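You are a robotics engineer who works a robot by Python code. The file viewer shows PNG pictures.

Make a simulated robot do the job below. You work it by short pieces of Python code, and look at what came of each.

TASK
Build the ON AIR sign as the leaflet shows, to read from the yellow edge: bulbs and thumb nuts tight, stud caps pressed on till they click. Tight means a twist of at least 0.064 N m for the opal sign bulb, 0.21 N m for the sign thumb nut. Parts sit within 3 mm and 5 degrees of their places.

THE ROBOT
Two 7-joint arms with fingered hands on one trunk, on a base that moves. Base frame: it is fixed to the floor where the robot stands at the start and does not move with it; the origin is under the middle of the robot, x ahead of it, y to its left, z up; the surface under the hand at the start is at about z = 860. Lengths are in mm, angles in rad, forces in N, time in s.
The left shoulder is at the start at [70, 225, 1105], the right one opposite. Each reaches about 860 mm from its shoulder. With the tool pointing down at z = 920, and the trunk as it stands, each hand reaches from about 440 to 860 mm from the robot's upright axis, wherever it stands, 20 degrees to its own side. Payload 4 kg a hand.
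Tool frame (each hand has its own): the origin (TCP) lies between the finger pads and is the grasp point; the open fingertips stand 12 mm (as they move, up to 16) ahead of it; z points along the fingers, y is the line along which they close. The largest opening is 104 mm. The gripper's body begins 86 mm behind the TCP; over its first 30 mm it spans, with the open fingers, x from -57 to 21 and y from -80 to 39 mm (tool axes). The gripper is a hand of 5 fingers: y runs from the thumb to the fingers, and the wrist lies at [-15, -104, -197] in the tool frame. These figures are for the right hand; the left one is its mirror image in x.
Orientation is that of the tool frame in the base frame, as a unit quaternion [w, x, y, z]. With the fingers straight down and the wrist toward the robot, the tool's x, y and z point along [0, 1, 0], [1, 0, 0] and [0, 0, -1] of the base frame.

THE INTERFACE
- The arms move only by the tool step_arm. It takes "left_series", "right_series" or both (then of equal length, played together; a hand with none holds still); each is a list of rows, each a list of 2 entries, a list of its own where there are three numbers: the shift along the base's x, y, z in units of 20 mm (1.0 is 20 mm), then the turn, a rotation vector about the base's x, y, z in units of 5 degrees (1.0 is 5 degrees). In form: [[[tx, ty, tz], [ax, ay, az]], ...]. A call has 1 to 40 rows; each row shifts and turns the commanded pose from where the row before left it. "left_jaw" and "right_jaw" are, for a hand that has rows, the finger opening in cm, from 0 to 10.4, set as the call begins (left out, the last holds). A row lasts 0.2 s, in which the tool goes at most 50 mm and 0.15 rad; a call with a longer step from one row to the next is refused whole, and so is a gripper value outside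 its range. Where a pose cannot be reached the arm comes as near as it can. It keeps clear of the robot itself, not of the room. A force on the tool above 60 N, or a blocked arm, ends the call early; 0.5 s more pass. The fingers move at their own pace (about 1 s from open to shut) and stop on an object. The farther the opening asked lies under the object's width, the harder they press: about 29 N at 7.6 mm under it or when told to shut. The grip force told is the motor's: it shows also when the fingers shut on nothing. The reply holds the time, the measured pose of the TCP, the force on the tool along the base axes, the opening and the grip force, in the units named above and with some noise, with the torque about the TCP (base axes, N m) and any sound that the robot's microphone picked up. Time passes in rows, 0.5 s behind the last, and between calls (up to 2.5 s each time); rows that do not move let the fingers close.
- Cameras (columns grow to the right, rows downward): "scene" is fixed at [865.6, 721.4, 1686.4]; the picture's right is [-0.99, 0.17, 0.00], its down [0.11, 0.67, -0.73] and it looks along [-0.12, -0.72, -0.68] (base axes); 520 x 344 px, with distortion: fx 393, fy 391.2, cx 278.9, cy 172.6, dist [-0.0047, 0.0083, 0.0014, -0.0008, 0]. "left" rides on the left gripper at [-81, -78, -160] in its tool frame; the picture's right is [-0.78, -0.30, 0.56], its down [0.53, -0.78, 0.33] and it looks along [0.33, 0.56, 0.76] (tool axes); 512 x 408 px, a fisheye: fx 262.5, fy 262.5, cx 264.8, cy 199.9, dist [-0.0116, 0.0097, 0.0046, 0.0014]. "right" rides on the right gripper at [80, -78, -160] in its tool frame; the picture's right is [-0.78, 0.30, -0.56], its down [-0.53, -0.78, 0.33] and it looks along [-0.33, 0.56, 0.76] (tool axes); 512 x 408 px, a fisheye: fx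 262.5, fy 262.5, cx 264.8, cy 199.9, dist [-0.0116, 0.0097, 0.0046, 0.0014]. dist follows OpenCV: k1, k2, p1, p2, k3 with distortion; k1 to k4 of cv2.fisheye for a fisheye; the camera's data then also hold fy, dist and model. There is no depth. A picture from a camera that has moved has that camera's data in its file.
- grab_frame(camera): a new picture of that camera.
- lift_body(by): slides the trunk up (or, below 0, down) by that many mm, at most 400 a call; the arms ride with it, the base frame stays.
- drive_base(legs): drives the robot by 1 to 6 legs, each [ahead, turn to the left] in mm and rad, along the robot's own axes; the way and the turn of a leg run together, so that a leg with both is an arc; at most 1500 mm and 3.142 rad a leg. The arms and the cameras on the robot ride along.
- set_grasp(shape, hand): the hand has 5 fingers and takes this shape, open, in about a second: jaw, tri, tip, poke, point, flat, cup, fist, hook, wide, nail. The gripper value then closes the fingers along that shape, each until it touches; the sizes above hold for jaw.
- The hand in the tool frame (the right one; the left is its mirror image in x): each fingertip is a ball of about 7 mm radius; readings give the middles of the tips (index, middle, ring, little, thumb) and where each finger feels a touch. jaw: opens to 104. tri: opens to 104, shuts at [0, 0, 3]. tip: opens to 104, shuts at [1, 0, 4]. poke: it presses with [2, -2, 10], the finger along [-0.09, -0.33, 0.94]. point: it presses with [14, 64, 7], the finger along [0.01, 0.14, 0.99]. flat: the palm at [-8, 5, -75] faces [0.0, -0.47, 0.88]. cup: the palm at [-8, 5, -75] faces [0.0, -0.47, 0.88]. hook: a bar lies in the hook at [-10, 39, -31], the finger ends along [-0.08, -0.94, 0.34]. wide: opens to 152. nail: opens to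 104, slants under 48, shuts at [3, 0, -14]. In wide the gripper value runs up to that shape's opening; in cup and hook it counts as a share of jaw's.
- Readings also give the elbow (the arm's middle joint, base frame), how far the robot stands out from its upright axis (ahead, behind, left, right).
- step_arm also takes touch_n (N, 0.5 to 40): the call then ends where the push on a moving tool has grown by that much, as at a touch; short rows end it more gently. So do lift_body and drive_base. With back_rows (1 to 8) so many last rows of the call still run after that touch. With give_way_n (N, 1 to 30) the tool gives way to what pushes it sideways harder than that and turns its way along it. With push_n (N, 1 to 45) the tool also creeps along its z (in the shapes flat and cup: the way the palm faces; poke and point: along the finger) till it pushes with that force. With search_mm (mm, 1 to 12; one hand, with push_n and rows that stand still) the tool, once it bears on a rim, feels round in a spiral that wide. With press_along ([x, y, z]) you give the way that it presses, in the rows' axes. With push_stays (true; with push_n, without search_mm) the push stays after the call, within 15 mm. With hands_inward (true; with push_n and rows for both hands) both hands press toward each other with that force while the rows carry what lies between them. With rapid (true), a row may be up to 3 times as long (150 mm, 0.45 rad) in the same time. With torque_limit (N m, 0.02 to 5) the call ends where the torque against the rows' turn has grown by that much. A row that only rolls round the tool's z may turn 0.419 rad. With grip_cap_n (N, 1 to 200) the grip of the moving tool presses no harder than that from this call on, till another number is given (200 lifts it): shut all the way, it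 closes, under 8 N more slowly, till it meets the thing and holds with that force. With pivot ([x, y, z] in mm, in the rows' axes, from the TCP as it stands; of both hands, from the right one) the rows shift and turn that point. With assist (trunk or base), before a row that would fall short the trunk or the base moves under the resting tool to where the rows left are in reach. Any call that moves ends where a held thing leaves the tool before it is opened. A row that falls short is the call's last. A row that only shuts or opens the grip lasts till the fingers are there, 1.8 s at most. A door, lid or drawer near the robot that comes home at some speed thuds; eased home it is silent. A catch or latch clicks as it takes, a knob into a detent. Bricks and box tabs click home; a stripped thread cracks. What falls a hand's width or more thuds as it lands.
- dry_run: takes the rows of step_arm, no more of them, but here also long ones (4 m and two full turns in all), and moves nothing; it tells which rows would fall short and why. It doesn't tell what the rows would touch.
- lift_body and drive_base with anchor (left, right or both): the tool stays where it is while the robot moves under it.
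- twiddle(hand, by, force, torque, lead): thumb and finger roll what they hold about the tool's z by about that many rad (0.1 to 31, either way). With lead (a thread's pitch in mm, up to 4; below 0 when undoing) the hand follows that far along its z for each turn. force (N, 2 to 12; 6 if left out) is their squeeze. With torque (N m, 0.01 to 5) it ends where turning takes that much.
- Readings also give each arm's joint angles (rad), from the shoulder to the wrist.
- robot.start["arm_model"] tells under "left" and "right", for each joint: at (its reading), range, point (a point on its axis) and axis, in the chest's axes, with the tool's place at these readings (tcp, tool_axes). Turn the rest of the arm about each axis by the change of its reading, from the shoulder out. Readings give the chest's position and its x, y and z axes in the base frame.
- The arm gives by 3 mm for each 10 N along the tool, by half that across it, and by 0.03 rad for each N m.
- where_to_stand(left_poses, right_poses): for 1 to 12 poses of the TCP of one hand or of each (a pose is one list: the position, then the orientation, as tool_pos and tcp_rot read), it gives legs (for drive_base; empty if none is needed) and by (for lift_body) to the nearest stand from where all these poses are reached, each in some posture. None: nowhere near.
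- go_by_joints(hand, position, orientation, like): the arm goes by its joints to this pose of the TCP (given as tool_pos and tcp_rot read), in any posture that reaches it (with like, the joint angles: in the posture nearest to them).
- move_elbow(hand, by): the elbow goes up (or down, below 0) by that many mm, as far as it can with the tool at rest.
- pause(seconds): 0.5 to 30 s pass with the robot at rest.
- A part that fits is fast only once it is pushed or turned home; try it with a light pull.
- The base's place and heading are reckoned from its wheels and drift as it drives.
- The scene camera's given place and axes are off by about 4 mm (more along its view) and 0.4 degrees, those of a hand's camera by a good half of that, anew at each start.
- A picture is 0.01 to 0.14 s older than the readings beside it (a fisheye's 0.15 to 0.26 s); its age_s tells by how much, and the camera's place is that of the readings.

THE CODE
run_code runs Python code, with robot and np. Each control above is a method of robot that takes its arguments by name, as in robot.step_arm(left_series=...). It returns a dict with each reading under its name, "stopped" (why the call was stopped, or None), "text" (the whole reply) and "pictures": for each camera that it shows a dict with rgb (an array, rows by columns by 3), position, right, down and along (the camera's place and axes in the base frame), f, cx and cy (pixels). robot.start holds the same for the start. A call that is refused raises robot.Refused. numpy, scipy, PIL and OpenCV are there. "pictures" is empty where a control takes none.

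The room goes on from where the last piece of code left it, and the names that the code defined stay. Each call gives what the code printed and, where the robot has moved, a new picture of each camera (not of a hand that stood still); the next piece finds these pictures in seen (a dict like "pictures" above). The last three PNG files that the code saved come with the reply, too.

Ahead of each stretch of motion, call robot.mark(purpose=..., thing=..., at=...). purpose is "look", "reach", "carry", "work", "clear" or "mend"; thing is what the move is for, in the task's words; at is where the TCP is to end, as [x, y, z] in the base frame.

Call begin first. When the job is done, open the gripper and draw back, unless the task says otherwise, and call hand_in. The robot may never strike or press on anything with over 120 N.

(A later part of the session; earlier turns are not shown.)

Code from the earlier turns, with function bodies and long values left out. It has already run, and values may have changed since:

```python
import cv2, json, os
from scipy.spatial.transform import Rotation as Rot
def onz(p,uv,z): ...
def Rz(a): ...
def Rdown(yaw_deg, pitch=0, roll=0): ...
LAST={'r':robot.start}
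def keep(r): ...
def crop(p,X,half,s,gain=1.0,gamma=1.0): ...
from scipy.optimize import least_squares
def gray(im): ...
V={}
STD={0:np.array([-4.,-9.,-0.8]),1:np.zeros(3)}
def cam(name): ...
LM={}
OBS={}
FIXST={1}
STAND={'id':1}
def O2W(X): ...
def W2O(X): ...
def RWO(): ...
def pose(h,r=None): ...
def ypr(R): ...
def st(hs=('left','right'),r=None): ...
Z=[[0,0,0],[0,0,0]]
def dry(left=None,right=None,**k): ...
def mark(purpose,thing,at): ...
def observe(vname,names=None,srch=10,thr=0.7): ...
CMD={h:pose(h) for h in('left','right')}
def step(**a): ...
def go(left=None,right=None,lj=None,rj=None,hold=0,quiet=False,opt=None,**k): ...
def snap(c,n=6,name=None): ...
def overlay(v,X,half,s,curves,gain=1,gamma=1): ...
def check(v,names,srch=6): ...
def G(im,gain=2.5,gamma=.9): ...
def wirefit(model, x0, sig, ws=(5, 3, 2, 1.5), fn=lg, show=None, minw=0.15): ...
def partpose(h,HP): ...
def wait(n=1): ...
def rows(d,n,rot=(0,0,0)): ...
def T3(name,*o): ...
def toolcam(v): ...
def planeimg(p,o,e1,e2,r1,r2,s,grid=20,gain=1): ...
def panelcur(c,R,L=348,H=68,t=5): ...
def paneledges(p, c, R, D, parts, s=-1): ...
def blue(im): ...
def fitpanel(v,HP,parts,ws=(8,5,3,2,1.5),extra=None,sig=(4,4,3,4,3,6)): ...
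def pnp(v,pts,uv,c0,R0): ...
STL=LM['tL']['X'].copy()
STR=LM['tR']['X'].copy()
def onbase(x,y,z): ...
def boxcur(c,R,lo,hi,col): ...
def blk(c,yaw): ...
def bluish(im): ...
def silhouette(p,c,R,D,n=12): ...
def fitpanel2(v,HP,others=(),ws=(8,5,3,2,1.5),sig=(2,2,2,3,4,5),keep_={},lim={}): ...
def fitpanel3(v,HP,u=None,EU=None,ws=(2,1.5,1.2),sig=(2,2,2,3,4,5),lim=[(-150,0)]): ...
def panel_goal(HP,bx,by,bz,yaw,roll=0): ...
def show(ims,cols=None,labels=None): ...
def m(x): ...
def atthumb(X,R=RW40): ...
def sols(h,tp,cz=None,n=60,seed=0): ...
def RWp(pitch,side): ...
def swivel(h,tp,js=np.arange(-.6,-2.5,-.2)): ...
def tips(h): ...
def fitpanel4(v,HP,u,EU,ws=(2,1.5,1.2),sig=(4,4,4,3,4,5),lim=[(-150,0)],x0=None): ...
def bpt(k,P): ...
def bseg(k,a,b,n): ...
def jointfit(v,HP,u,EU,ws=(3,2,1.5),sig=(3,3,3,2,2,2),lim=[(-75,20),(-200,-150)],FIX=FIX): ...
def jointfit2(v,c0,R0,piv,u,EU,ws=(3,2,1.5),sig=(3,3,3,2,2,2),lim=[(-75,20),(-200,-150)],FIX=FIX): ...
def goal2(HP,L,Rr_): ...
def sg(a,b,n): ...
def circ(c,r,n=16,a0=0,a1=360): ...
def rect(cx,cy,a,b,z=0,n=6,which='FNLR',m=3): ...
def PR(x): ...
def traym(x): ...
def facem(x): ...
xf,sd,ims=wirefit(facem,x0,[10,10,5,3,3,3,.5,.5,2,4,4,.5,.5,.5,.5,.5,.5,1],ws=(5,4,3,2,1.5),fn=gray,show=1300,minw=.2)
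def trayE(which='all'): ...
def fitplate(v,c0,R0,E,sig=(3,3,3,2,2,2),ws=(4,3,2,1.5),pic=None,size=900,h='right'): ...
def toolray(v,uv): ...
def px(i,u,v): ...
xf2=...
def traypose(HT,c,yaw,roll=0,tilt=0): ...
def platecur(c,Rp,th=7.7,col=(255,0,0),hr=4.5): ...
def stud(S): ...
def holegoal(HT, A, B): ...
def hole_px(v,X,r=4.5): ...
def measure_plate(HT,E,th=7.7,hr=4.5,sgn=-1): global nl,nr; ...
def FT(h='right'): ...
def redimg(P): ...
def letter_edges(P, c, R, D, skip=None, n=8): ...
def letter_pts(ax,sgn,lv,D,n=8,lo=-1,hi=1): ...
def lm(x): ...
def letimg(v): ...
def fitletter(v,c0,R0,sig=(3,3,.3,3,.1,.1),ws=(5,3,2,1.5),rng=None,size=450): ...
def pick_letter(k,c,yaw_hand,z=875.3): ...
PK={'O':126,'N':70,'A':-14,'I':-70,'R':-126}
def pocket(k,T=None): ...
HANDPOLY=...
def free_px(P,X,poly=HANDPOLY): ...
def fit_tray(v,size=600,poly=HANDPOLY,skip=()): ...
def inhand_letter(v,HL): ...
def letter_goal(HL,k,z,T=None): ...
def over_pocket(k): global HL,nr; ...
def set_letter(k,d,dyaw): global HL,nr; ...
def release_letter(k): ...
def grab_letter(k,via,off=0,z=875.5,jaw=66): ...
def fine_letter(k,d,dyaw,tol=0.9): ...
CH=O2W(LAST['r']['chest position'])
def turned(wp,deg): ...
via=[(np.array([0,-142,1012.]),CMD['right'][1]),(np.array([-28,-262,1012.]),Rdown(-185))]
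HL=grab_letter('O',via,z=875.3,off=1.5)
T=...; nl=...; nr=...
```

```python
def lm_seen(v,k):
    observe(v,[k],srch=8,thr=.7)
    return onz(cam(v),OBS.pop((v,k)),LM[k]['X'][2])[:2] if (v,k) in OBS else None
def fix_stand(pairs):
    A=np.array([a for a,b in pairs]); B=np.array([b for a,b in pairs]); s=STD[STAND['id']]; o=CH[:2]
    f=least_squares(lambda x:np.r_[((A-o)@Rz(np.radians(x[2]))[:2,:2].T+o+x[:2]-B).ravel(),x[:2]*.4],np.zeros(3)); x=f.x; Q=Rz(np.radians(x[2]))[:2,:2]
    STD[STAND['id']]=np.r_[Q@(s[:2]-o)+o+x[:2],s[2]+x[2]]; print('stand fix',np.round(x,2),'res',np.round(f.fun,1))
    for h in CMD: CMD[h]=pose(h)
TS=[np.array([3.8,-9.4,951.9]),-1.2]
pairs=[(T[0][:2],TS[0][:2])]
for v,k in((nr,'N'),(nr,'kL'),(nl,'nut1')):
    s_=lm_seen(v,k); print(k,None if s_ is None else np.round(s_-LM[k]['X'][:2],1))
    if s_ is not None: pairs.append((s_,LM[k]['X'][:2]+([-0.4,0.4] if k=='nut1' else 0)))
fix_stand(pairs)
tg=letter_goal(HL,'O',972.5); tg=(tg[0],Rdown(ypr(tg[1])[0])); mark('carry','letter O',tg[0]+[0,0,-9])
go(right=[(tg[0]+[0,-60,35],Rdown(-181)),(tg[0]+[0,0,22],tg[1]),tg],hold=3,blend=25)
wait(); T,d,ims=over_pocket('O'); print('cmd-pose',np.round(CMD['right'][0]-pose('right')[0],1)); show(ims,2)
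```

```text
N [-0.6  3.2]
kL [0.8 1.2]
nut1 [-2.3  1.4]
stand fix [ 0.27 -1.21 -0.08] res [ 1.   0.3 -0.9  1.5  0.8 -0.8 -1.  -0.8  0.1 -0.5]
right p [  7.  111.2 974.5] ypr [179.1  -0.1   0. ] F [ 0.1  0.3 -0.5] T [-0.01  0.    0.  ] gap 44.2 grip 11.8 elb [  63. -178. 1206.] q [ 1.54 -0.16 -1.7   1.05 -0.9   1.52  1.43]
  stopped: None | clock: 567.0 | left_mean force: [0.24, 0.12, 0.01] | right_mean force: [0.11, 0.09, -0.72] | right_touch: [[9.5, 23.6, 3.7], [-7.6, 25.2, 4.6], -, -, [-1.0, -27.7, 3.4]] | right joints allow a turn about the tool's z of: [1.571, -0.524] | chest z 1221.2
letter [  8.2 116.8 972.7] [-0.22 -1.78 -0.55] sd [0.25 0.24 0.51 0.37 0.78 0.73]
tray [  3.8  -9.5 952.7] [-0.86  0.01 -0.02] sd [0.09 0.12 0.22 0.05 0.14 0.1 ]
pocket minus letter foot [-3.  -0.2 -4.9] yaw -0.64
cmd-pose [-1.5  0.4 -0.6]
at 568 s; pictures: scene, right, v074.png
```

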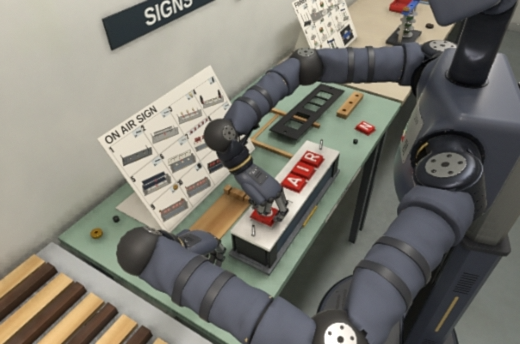

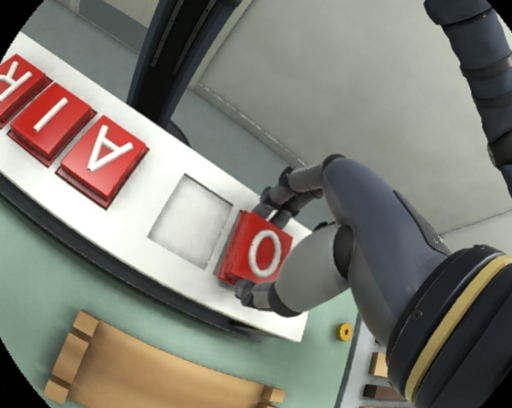

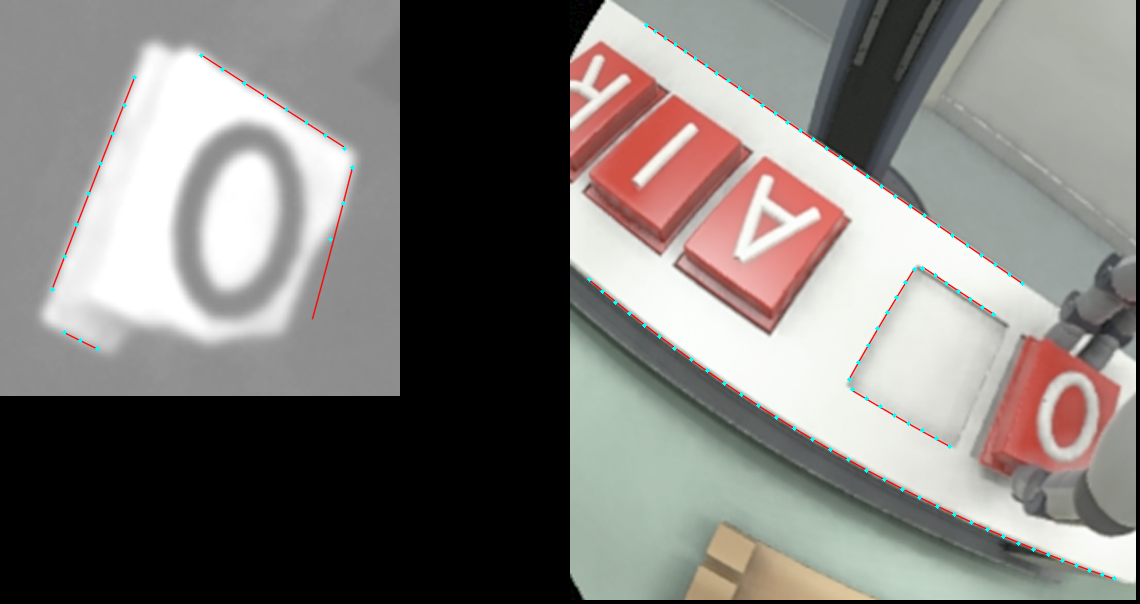

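```python
pt=pose('right')[0][:2]+d[:2]+[0.3,0.2]; print('aim',pt)
def home_in(pt,dz,dyaw=0,tol=0.9):
    for i in range(3):
        e=pt-pose('right')[0][:2]
        if i>0 and np.abs(e).max()<tol: break
        c_=pt-CMD['right'][0][:2]
        m_=np.where(np.abs(e)<tol*.7,0,np.sign(e)*np.maximum(0.4,np.minimum(np.abs(e)*.6,np.abs(c_)*.6+.3)))
        step(right_series=rows([m_[0],m_[1],dz if i==0 else 0],1,[0,0,dyaw*.8 if i==0 else 0])+[Z]*2)
        print('err',np.round(pt-pose('right')[0][:2],1),'z',pose('right')[0][2],'cmd-pose',np.round(CMD['right'][0]-pose('right')[0],1))
    return pt-pose('right')[0][:2]
e=home_in(pt,-3.0,-0.6)
if np.abs(e).max()<1.3:
    d,ims=set_letter('O',np.r_[e*.3,-3.0],0); show(ims,2)
```

```text
aim [  4.35863632 111.11317917]
err [-0.7  0.5] z 971.5 cmd-pose [-0.6  1.  -0.5]
right p [  4.7 112.  965. ] ypr [178.7  -0.1   0. ] F [-0.4  0.8  1. ] T [-0.04  0.05 -0.01] gap 44.4 grip 11.8 elb [  60. -178. 1192.] q [ 1.49 -0.16 -1.65  1.06 -0.96  1.53  1.46]
  stopped: stopped in row 7 (right hand): the force on the tool changed by as much as was asked; the commanded pose now lies on the row's line, as far along as the tool got | clock: 570.2 | right_touch: [[9.4, 24.8, 4.8], [-7.7, 24.2, 5.4], -, -, [-1.3, -27.7, 2.9]] | right joints allow a turn about the tool's z of: [1.571, -0.524] | stopped in row 7 (right hand): the force on the tool changed by as much as was asked; the commanded pose now lies on the row's line, as far along as the tool got | chest z 1218.2
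letter [  5.6 118.2 962.5] [-1.21 -2.41 -0.88] sd [0.26 0.25 0.53 0.37 0.77 0.73]
tray [  4.6  -9.  953.3] [-0.84  0.04  0.04] sd [0.08 0.11 0.21 0.05 0.14 0.09]
pocket minus letter foot [ 0.3 -1.   5.8] went -6.5
at 570 s; pictures: scene, right, v075.png
```

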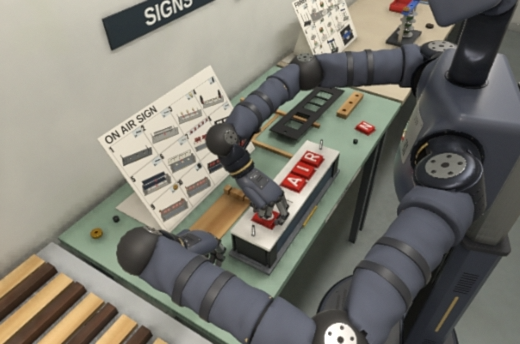

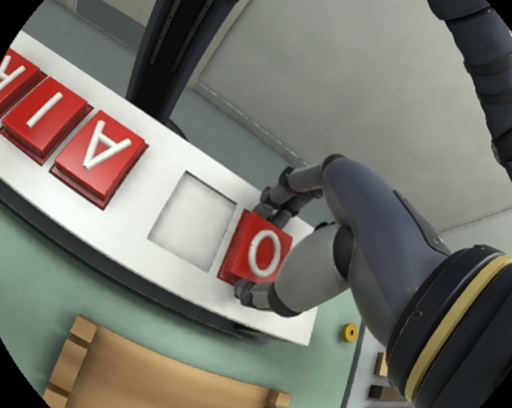

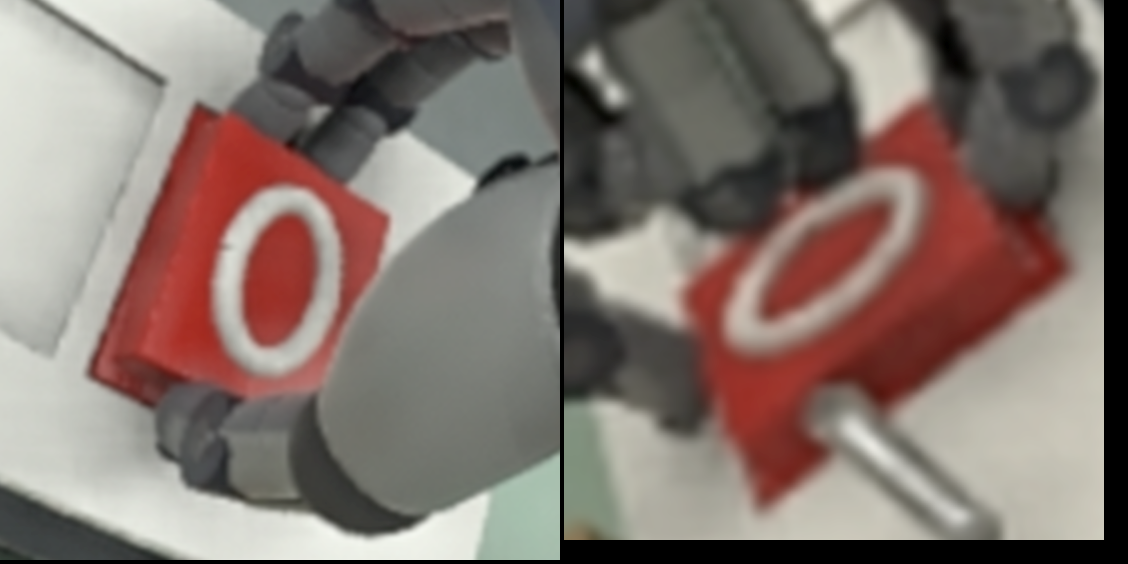

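```python
release_letter('O')
via=[(np.array([4,100,1012.]),CMD['right'][1]),(np.array([-15,-260,1016.]),Rdown(-190)),(np.array([-42,-420,985.]),Rdown(-194))]
HL=grab_letter('N',via,z=875.3,off=0)
if HL:
    tg=letter_goal(HL,'N',972.0); tg=(tg[0],Rdown(ypr(tg[1])[0])); mark('carry','letter N',tg[0]+[0,0,-9]); p=CMD['right'][0]
    go(right=[(p+[0,0,50],CMD['right'][1]),(np.array([-20,-290,1020.]),Rdown(-190)),(tg[0]+[0,-60,42],Rdown(-181)),(tg[0]+[0,0,24],tg[1]),tg],hold=3,blend=25)
    wait(); T,d,ims=over_pocket('N'); print('cmd-pose',np.round(CMD['right'][0]-pose('right')[0],1)); show(ims,2)
```

```text
right p [ -51.7 -476.1  875.9] ypr [164.4   0.    0.1] F [-0.6 -0.2  0. ] T [-0.01  0.01  0.01] gap 66.3 grip 0.0 elb [-167. -653. 1222.] q [ 1.28  1.68 -1.82  2.09 -1.3   1.5   0.85]
  stopped: None | clock: 577.9 | right joints allow a turn about the tool's z of: [2.094, -1.571] | chest z 1218.4
right p [ -51.7 -476.1  876. ] ypr [164.3  -0.1   0.1] F [ 0.6 -0.6  0. ] T [-0.01 -0.02  0.03] gap 46.8 grip 12.1 elb [-167. -653. 1222.] q [ 1.28  1.68 -1.82  2.09 -1.3   1.5   0.85]
  stopped: None | clock: 579.4 | left_mean force: [0.3, 0.31, -0.01] | right_mean force: [0.24, 0.05, -0.09] | right_touch: [[7.9, 24.9, 3.8], [-8.1, 26.1, 3.6], -, -, [-0.3, -26.9, 3.4]] | right joints allow a turn about the tool's z of: [2.618, -1.571] | chest z 1218.4
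letter [ -51.3 -475.7  874.6] [-15.5   -0.83  -0.45] sd [0.24 0.26 0.47 0.38 0.79 0.71]
in hand [-0.6 -0.3  1.4]
right p [  3.4  61.1 971.5] ypr [178.7   0.   -0.3] F [-0.4 -0.7 -1.2] T [ 0.01 -0.01 -0.02] gap 46.7 grip 12.1 elb [  82. -238. 1186.] q [ 1.49  0.03 -1.61  1.32 -0.99  1.52  1.54]
  stopped: None | clock: 584.1 | left_mean force: [-0.29, 0.17, 0.18] | right_mean force: [-0.61, -0.06, -0.3] | right_touch: [[7.7, 24.3, 3.9], [-9.0, 24.9, 3.9], -, -, [-0.6, -26.9, 3.1]] | right joints allow a turn about the tool's z of: [1.222, -4.712] | chest z 1213.0
letter [  3.6  61.7 969.6] [-1.04 -1.1   0.24] sd [0.26 0.23 0.48 0.36 0.76 0.76]
tray [  3.8  -8.7 953. ] [-0.71  0.04  0.05] sd [0.07 0.68 0.23 0.04 0.14 0.09]
pocket minus letter foot [ 0.8 -0.4 -1.5] yaw 0.33
cmd-pose [ 1.6 -1.   1.9]
at 585 s; pictures: scene, right, v076.png
```

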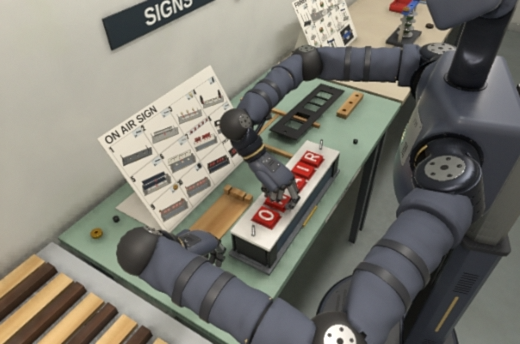

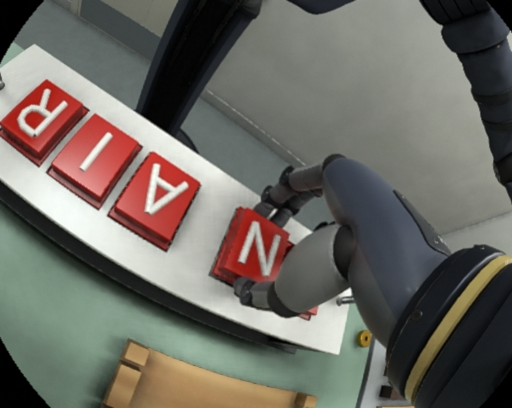

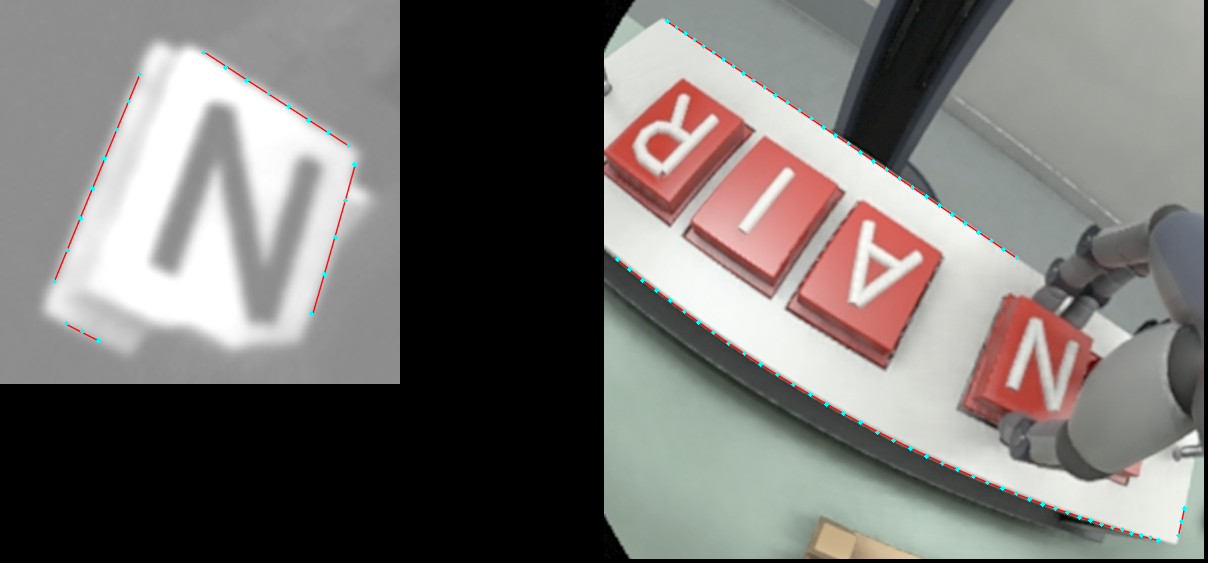

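```python
d,ims=set_letter('N',np.array([0.15,-0.2,-4.5]),0); show(ims,2)
```

```text
right p [  3.6  61.1 964.1] ypr [178.7   0.   -0.3] F [0.2 1.7 0.4] T [ 0.01 -0.04 -0.02] gap 46.0 grip 12.0 elb [  84. -238. 1185.] q [ 1.48  0.03 -1.61  1.31 -1.    1.52  1.53]
  stopped: stopped in row 7 (right hand): the force on the tool changed by as much as was asked; the commanded pose now lies on the row's line, as far along as the tool got | clock: 586.5 | right_touch: [[8.4, 25.0, 3.9], [-8.7, 24.6, 4.1], -, -, [0.6, -27.0, 2.1]] | right joints allow a turn about the tool's z of: [1.222, -4.712] | stopped in row 7 (right hand): the force on the tool changed by as much as was asked; the commanded pose now lies on the row's line, as far along as the tool got | chest z 1213.0
letter [  3.3  62.5 961.5] [-1.21 -1.5  -0.33] sd [0.25 0.24 0.48 0.37 0.75 0.73]
tray [  3.2  -9.3 952.2] [-0.76  0.02  0.05] sd [0.07 0.68 0.23 0.04 0.14 0.09]
pocket minus letter foot [ 0.4 -1.7  5.8] went -7.4
at 586 s; pictures: scene, right, v077.png
```

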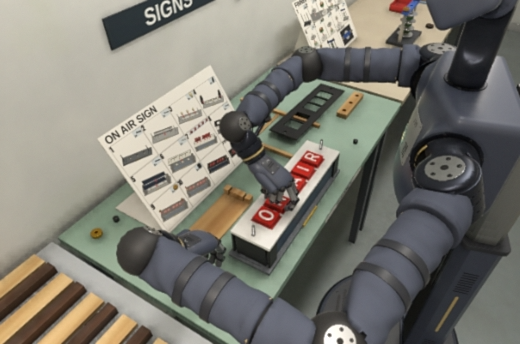

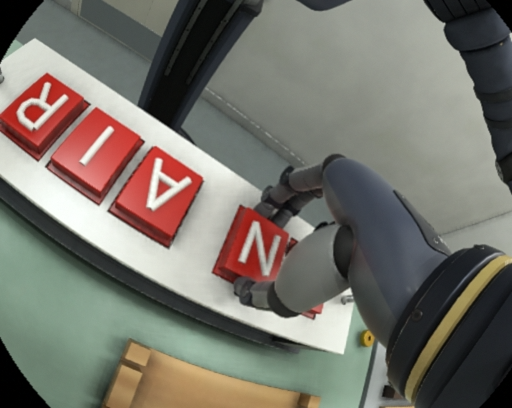

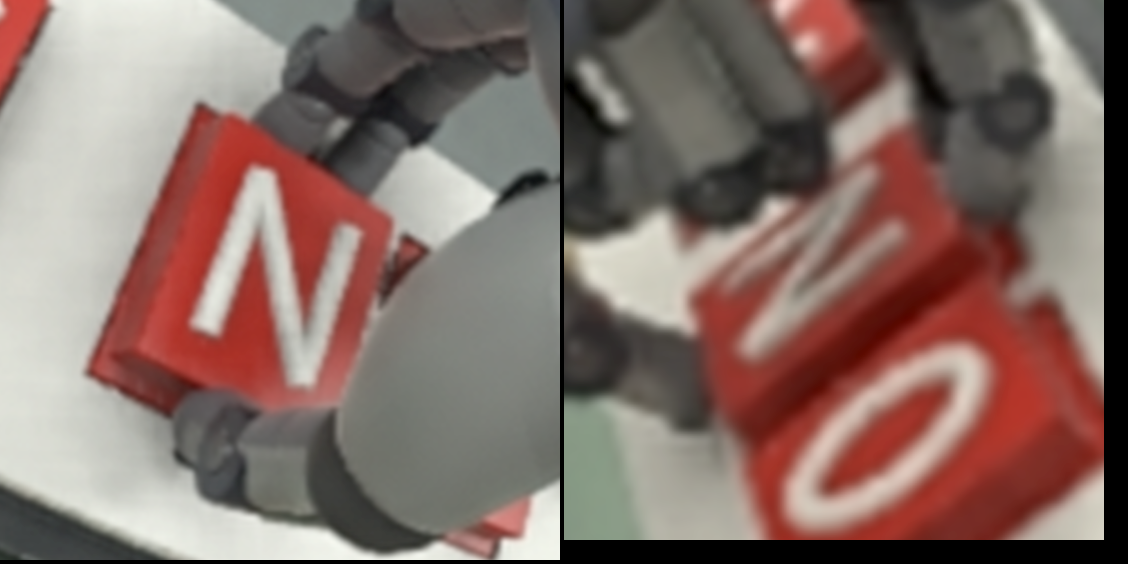

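```python
release_letter('N')
Rf=Rdown(-182,3.0,0)
wp=[(np.array([8,50,1012.]),CMD['right'][1]),(np.array([110,-300,1005.]),Rdown(-182,2,0)),(np.array([163,-482,925.]),Rf)]
dry(right=wp+[(np.array([163,-482,871.]),Rf),(np.array([150,-470,1000.]),Rf),(np.array([4,-10,1000.]),Rf),(np.array([4,-10,952.]),Rf)])
mark('reach','black face',[164,-482,871])
go(right=wp,rj=104,hold=0,quiet=True)
keep(robot.set_grasp(shape='wide',hand='right')); st('right')
nr=snap('right',n=4); nl=snap('left',n=4)
FD=xf[6:]
def faceE(P,c,R,poly=HANDPOLY,th=4.6,ends=True):
    o=R.T@(P['position']-c); E=[]
    for s in(1,-1):
        E.append(sg((s*53.8,196,-th*(s*o[0]>53.8)),(s*53.8,-196,-th*(s*o[0]>53.8)),50))
        if ends: E.append(sg((48,s*202,-th*(s*o[1]>202)),(-48,s*202,-th*(s*o[1]>202)),12))
    for k in PK:
        for ax,s in((0,1),(0,-1),(1,1),(1,-1)):
            d=(28.0,23.8)[ax]; cc=np.array([0,PK[k]]); z=-th*(s*(o[ax]-cc[ax])<d)
            t=np.linspace(-1,1,7)*((28,23.8)[1-ax]-5); e=np.zeros((7,3)); e[:,ax]=s*d; e[:,1-ax]=t; e[:,:2]+=cc; e[:,2]=z; E.append(e)
    EE=[]
    for e in E:
        idx=np.where(free_px(P,e@R.T+c,poly))[0]
        for g in np.split(idx,np.where(np.diff(idx)>1)[0]+1):
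            if len(g)>=3: EE.append(e[g])
    return EE
WIDEPOLY=np.array([(215,375),(222,345),(283,290),(290,262),(325,226),(320,190),(280,165),(290,135),(350,135),(430,212),(512,238),(512,408),(383,408),(372,322),(300,330),(245,382)],np.float32)
P=dict(cam(nr)); P['rgb']=G(P['rgb'],1.3,.6); c0,R0=PR(xf2)
HF,ims=fitplate(nr,c0,R0,faceE(P,c0,R0,WIDEPOLY),pic=P,ws=(5,3,2,1.5),sig=(3,3,2,1,1,1)); FC=partpose('right',HF)
show(ims+[crop(cam(nl),[5,30,955],75,5,1.0,.8)],2)
```

```text
37 rows: every row is in reach
right fingertips at the last pose, as now bent (base frame): [[659.0, 15.0, 951.0], [671.0, 28.0, 951.0], [718.0, 8.0, 1009.0], [727.0, 15.0, 1015.0], [724.0, -31.0, 948.0]]
right p [ 164.3 -483.3  926.1] ypr [177.7   3.1  -0.1] F [-0.2 -0.3  0.6] T [-0.01  0.   -0.01] gap 150.8 grip 0.1 elb [  -7. -572. 1183.] q [ 1.41  1.13 -1.63  1.27 -1.27  1.99  0.47]
  stopped: None | clock: 593.6 | chest z 1211.6
plate [ 166.2 -479.1  874.6] [-1.99 -0.38  3.16] sd [0.08 0.07 0.14 0.04 0.16 0.06] holes [ 172.5 -294.5  884.8] [ 159.8 -663.7  864.4]
at 594 s; pictures: scene, right, v078.png
```

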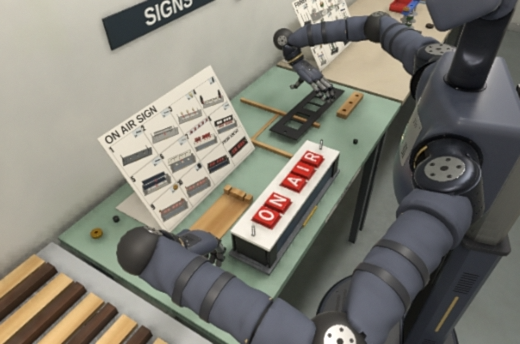

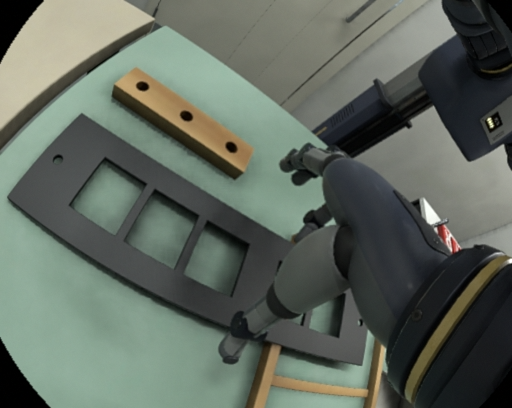

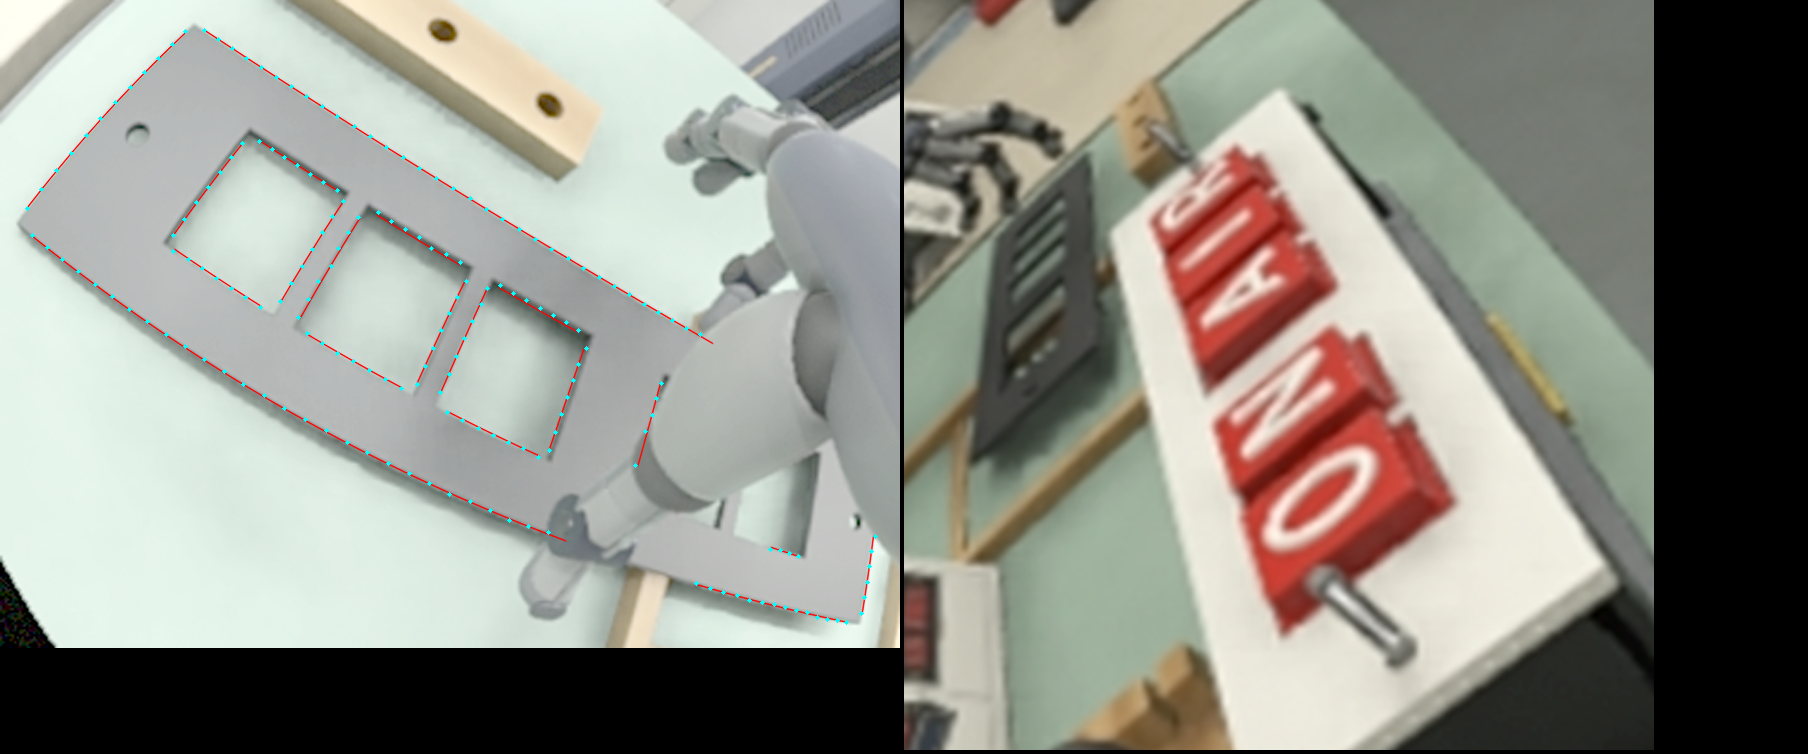

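```python
nr=snap('right',n=10); P=dict(cam(nr)); P['rgb']=G(P['rgb'],1.3,.6)
E1=faceE(P,c0,R0,WIDEPOLY,th=1.0)
def fm(x):
    c,R=PR(x); return [(P,(e*[1,1,x[6]])@R.T+c) for e in E1]
for th0 in(5,7.5):
    xx,sd,ims=wirefit(fm,np.r_[164.5,-480.5,876,-2,0,3,th0],[3,3,3,1,1,1,3],ws=(2,1.5,1.2),fn=gray,show=1000,minw=.2); print(np.round(xx,2),np.round(sd,2))
c,R=PR(xx)
show(ims+[crop(P,c+R@[54,-120,0],25,10),crop(P,c+R@[54,60,0],25,10)],2)
```

```text
[ 166.34 -479.35  874.74   -1.95    0.01    3.22    0.54] [0.07 0.09 0.15 0.03 0.15 0.06 0.19]
[ 166.35 -479.39  874.72   -1.96    0.05    3.24    0.66] [0.07 0.09 0.14 0.03 0.14 0.06 0.19]
at 594 s; pictures: none, as the robot has not moved
```

View /workdir/runs/start0/v079.png

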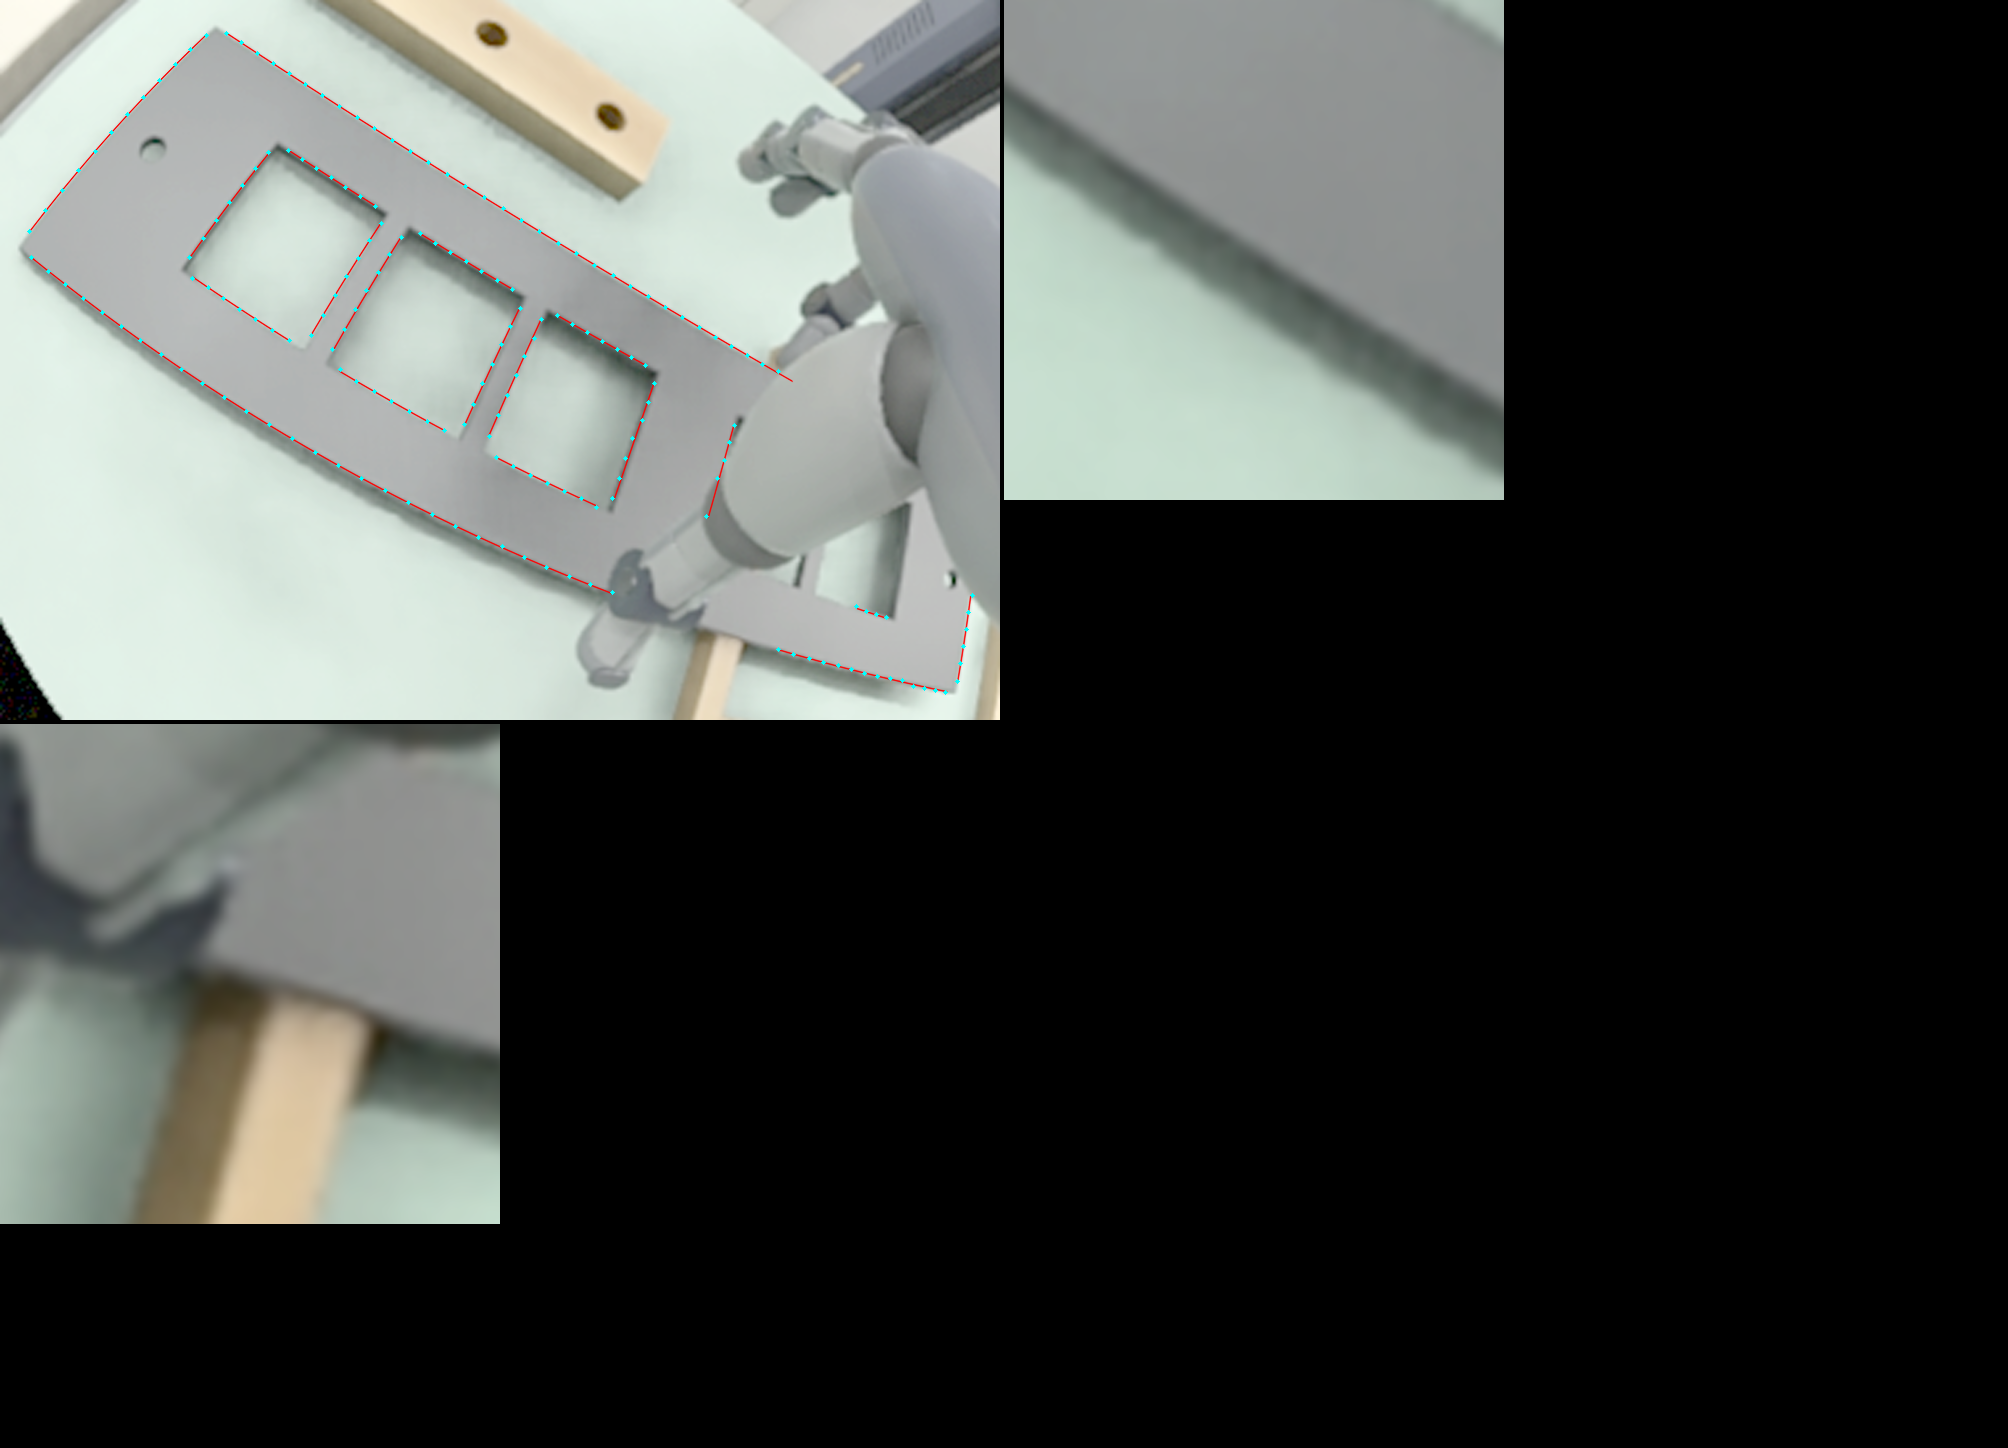

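```python
FC=PR(xx); Rf=Rdown(-182,1.7,-3.2)
go(right=[(np.array([165.8,-480.3,890.]),Rf)],rj=118,hold=2,quiet=True); st('right'); t_p=tips('right'); print(t_p)
dx=166.3-(t_p[0,0]+t_p[4,0])/2; dy=-480.3-pose('right')[0][1]; dz=868.8-t_p[4,2]; print(dx,dy,dz)
r=step(right_series=rows([np.clip(dx,-2,2)*.5,np.clip(dy,-2,2)*.5,-6],1)+rows([0,0,dz+6.5],4)+[Z]*2,touch_n=3); st('right'); print(tips('right'))
```

```text
right p [ 166.4 -481.1  892.5] ypr [177.9   1.5  -3.3] F [ 0.3 -0.7 -0.1] T [0.02 0.   0.01] gap 116.9 grip 0.1 elb [  -8. -570. 1177.] q [ 1.33  1.12 -1.63  1.23 -1.27  1.88  0.39]
  stopped: None | clock: 595.1 | left_mean force: [0.03, 0.26, -0.04] | right_mean force: [-0.23, -0.38, -0.09] | right joints allow a turn about the tool's z of: [2.443, -3.491] | chest z 1217.8
[[ 100.7 -485.4  894.6]
 [ 100.6 -467.8  895.1]
 [ 100.5 -451.4  899.9]
 [ 105.  -436.9  920.6]
 [ 232.1 -483.6  892.4]]
-0.09999999999999432 0.8394392528945218 -23.600000000000023
right p [ 165.7 -481.4  868.5] ypr [177.9   1.5  -3.3] F [ 0.  -0.2  0. ] T [0.   0.   0.01] gap 116.2 grip 0.0 elb [  -3. -566. 1170.] q [ 1.28  1.09 -1.64  1.19 -1.28  1.83  0.36]
  stopped: None | clock: 596.7 | left_mean force: [-0.17, 0.11, 0.16] | right_mean force: [-0.4, 0.47, 0.03] | right joints allow a turn about the tool's z of: [2.443, -3.316] | chest z 1217.9
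[[  99.1 -484.8  871.3]
 [  99.9 -468.1  871.1]
 [  99.9 -451.7  875.9]
 [ 104.4 -437.2  896.6]
 [ 231.4 -483.9  868.4]]
at 597 s; pictures: scene, right
```

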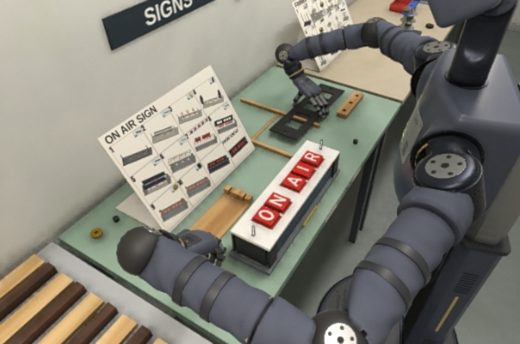

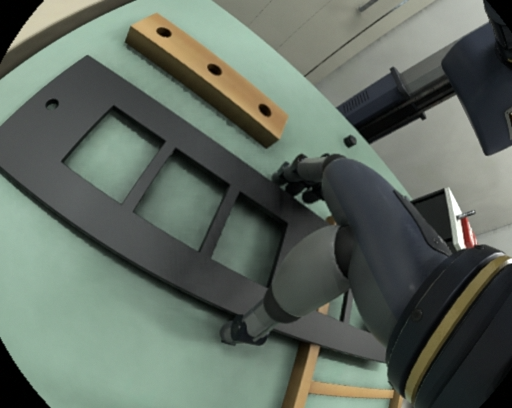

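```python
r=step(right_series=[Z]*4,right_jaw=9.3,grip_cap_n=200); st('right'); print(tips('right'))
LM['kL']['gone']=True
mark('carry','black face',[4,-10,950])
r=step(right_series=rows([0,0,13],2)+[Z]*2)
log=[]
for i in range(3):
    tc=r.get('right_touch')
    print(r['clock'],r['stopped'],r['right_finger_gap'],r['right_gripper_force'],r.get('right_mean force'),r['right_ft_torque'],tc,np.round(pose('right')[0],1))
    if r['stopped']: break
    log.append(snap('right',n=2))
    if i<2: r=keep(robot.pause(seconds=0.6))
GRIPPOLY=np.array([(215,345),(216,315),(265,283),(285,240),(300,222),(265,195),(268,160),(335,148),(430,212),(512,238),(512,408),(383,408),(372,322),(300,330),(245,350)],np.float32)
def fitface(v,c0,R0,ws=(3,2,1.5),sig=(2,2,2,1,1,1),th=0.7):
    P=dict(cam(v)); P['rgb']=G(P['rgb'],1.3,.6)
    return fitplate(v,c0,R0,faceE(P,c0,R0,GRIPPOLY,th=th),pic=P,ws=ws,sig=sig)
c0,R0=FC[0]+[-2,0,11],FC[1]
for j,v in enumerate(log):
    if j==0: H,ims=fitface(v,c0,R0,ws=(8,6,4,3,2,1.5),sig=(4,3,4,2,3,3)); p,R=V[v]['pose']; c0,R0=p+R@H[0],R@H[1]
    H,ims=fitface(v,c0,R0); print('   in hand',np.round(H[0],2))
HF=H; show(ims)
```

```text
right p [ 166.8 -480.7  869.2] ypr [177.8   0.9  -3.3] F [ 0.9 -0.6  4.2] T [ 0.04 -0.3  -0.04] gap 101.5 grip 29.5 elb [  -6. -565. 1171.] q [ 1.29  1.1  -1.64  1.2  -1.28  1.83  0.37]
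  stopped: None | clock: 598.4 | left_mean force: [-0.19, 0.09, 0.31] | right_mean force: [0.14, -0.33, 2.99] | right_touch: [[6.5, 56.3, -5.7], [-11.1, 56.1, -0.6], [-27.8, 55.7, -2.4], -, [1.5, -51.9, -7.2]] | right joints allow a turn about the tool's z of: [2.443, -3.316] | chest z 1218.0
[[ 105.8 -483.5  869.3]
 [ 107.1 -467.6  867.5]
 [ 108.1 -450.4  872.4]
 [ 112.4 -435.7  890.8]
 [ 225.9 -483.   867.5]]
599.5 None 101.5 29.7 [0.06, -0.06, -1.98] [-0.01, -0.02, -0.01] [[5.9, 55.8, -6.0], [-11.3, 55.7, -0.1], [-26.9, 56.4, -1.5], None, [0.0, -52.7, -6.2]] [ 167.9 -481.9  880.4]
600.0 None 101.5 29.2 [-0.37, 0.16, -1.87] [-0.03, 0.0, 0.04] [[6.0, 55.8, -6.3], [-10.6, 55.5, 0.0], [-27.2, 56.5, -2.0], None, [0.3, -51.8, -5.7]] [ 168.  -481.8  880.4]
600.6 None 101.5 29.0 [0.07, 0.03, -2.24] [0.02, 0.01, 0.01] [[5.3, 56.4, -5.7], [-10.4, 55.9, -0.6], [-27.2, 55.2, -1.0], None, [0.2, -51.9, -5.8]] [ 167.9 -481.7  880.5]
plate [ 165.7 -480.1  886. ] [-2.4   1.2   1.12] sd [0.1  0.08 0.24 0.04 0.15 0.09] holes [ 173.5 -295.3  889.6] [ 157.9 -664.9  882.4]
plate [ 165.7 -480.1  886. ] [-2.42  1.21  1.11] sd [0.1  0.08 0.24 0.04 0.14 0.09] holes [ 173.6 -295.3  889.6] [ 157.8 -664.9  882.4]
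   in hand [-2.04  2.39 -5.44]
plate [ 165.8 -479.8  886. ] [-2.09  1.21  1.28] sd [0.1  0.08 0.24 0.04 0.15 0.09] holes [ 172.6 -294.9  890.1] [ 158.9 -664.6  881.8]
   in hand [-2.27  2.42 -5.37]
plate [ 165.7 -479.7  886. ] [-2.09  1.22  1.34] sd [0.1  0.08 0.24 0.04 0.14 0.09] holes [ 172.6 -294.9  890.4] [ 158.9 -664.6  881.7]
   in hand [-2.21  2.42 -5.35]
at 601 s; pictures: scene, right, v080.png
```

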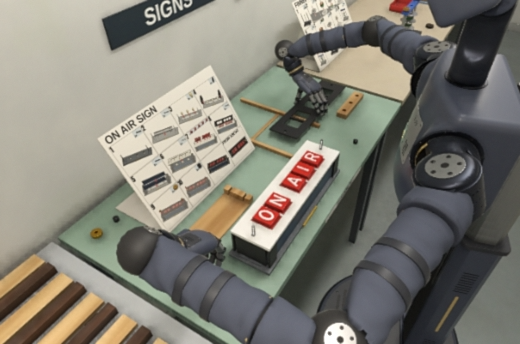

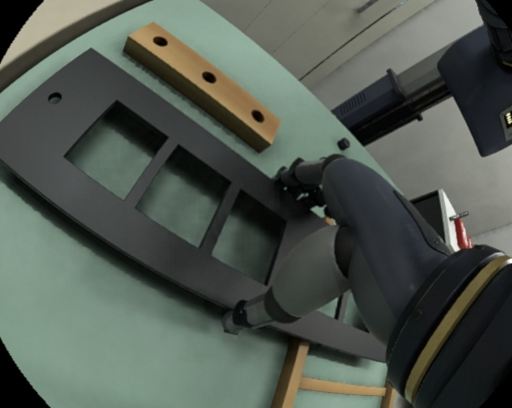

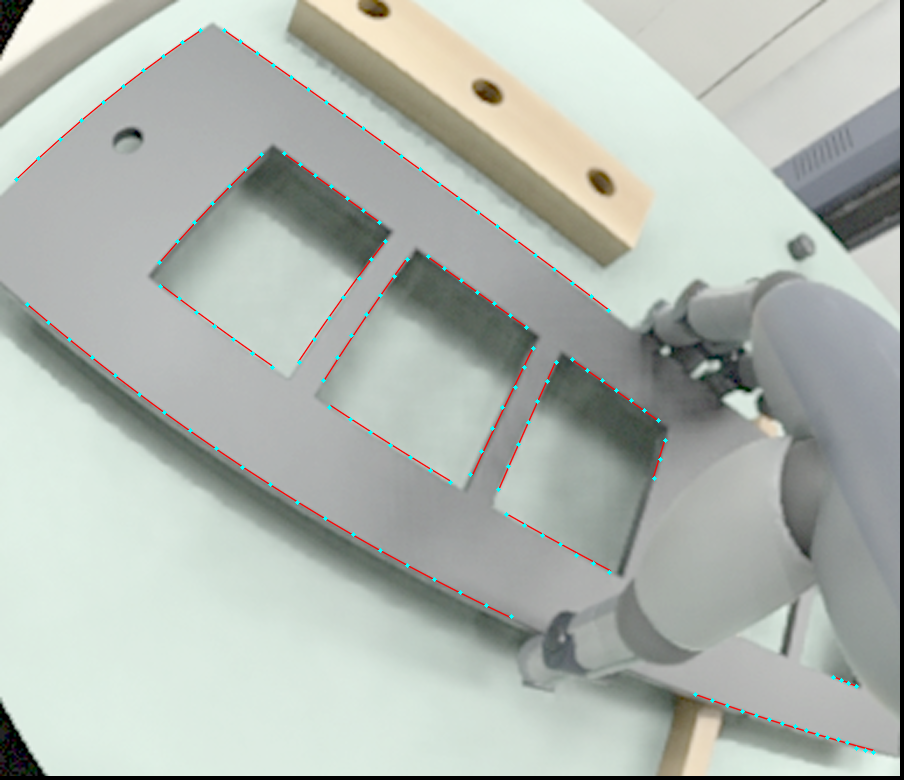

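```python
def edges_inhand(H): return np.round([(H[0]+H[1]@[s*53.8,0,0])[2] for s in(1,-1)],2)
print(edges_inhand(HF))
for i in range(2):
    v=snap('right',n=4); HF,ims=fitface(v,*partpose('right',HF)); print(LAST['r']['clock'],'   in hand',np.round(HF[0],2),edges_inhand(HF))
    if i==0: r=keep(robot.pause(seconds=2.0)); print(r['right_touch'])
```

```text
[-5.73 -4.98]
plate [ 165.7 -479.7  886. ] [-2.08  1.22  1.32] sd [0.1  0.08 0.24 0.04 0.14 0.09] holes [ 172.5 -294.9  890.3] [ 158.9 -664.5  881.8]
600.6    in hand [-2.24  2.44 -5.33] [-5.7  -4.95]
[[6.1, 56.2, -5.1], [-11.3, 56.2, 1.2], [-27.9, 55.0, -1.4], None, [-0.1, -52.3, -5.7]]
plate [ 165.7 -479.7  885.9] [-2.1   1.24  1.46] sd [0.1  0.08 0.24 0.04 0.14 0.09] holes [ 172.6 -294.9  890.6] [ 158.8 -664.5  881.2]
602.6    in hand [-2.29  2.36 -5.18] [-5.53 -4.83]
at 603 s; pictures: scene
```

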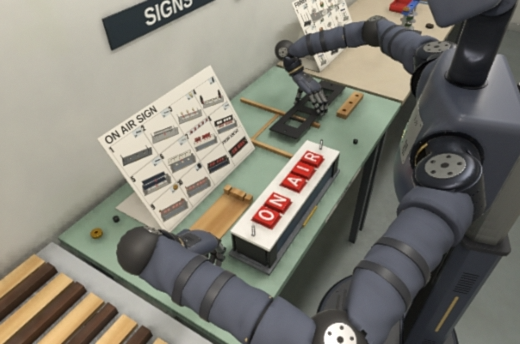

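```python
HT=HF
wp=[traypose(HF,[163,-476,935],-2,1.0),traypose(HF,[140,-400,1003],-1.8),traypose(HF,[20,-50,1003],-0.9),traypose(HF,[3.4,-10.3,998],-0.85,-0.2)]
mark('carry','black face',wp[-1][0]+[0,0,-42])
r=go(right=wp,hold=2,v=28,w=.09,ease=3)
def measure_face(HF,hr=5):
    global nr,nl
    nr=snap('right',n=4); nl=snap('left',n=4)
    HF,ims=fitface(nr,*partpose('right',HF)); print('   in hand',np.round(HF[0],2),edges_inhand(HF))
    c,Rp=partpose('right',HF); pc=platecur(c,Rp,4.7,hr=hr)
    return HF,ims+[overlay(nl,[7,177,980],30,10,pc+stud(STL),1.5,.6),overlay(nr,[2,-196,985],30,10,pc+stud(STR),1.5,.6)]
if not r['stopped']:
    wait(); HF,ims=measure_face(HF); show([cv2.resize(ims[0],None,fx=.8,fy=.8)]+ims[1:],2)
```

```text
right p [  5.8 -13.4 994.4] ypr [179.    0.5  -1.6] F [ 0.2  0.1 -2.2] T [-0.04  0.02 -0.02] gap 101.3 grip 29.1 elb [  95. -318. 1194.] q [ 1.5   0.27 -1.56  1.6  -0.98  1.52  1.58]
  stopped: None | clock: 607.9 | left_mean force: [0.29, -0.05, 0.02] | right_mean force: [-0.36, -0.23, -2.16] | right_touch: [[6.0, 54.0, -5.1], [-11.2, 53.2, 0.8], [-28.0, 53.9, -0.7], -, [0.0, -54.1, -5.0]] | right joints allow a turn about the tool's z of: [1.222, -4.712] | chest z 1215.9
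plate [  5.5 -10.8 999.6] [-1.25  0.24 -1.06] sd [0.09 0.08 0.23 0.04 0.15 0.09] holes [  9.5 174.1 996.2] [   1.5 -195.7 1003. ]
   in hand [-2.3   0.32 -5.04] [-5.25 -4.84]
at 608 s; pictures: scene, right, v081.png
```

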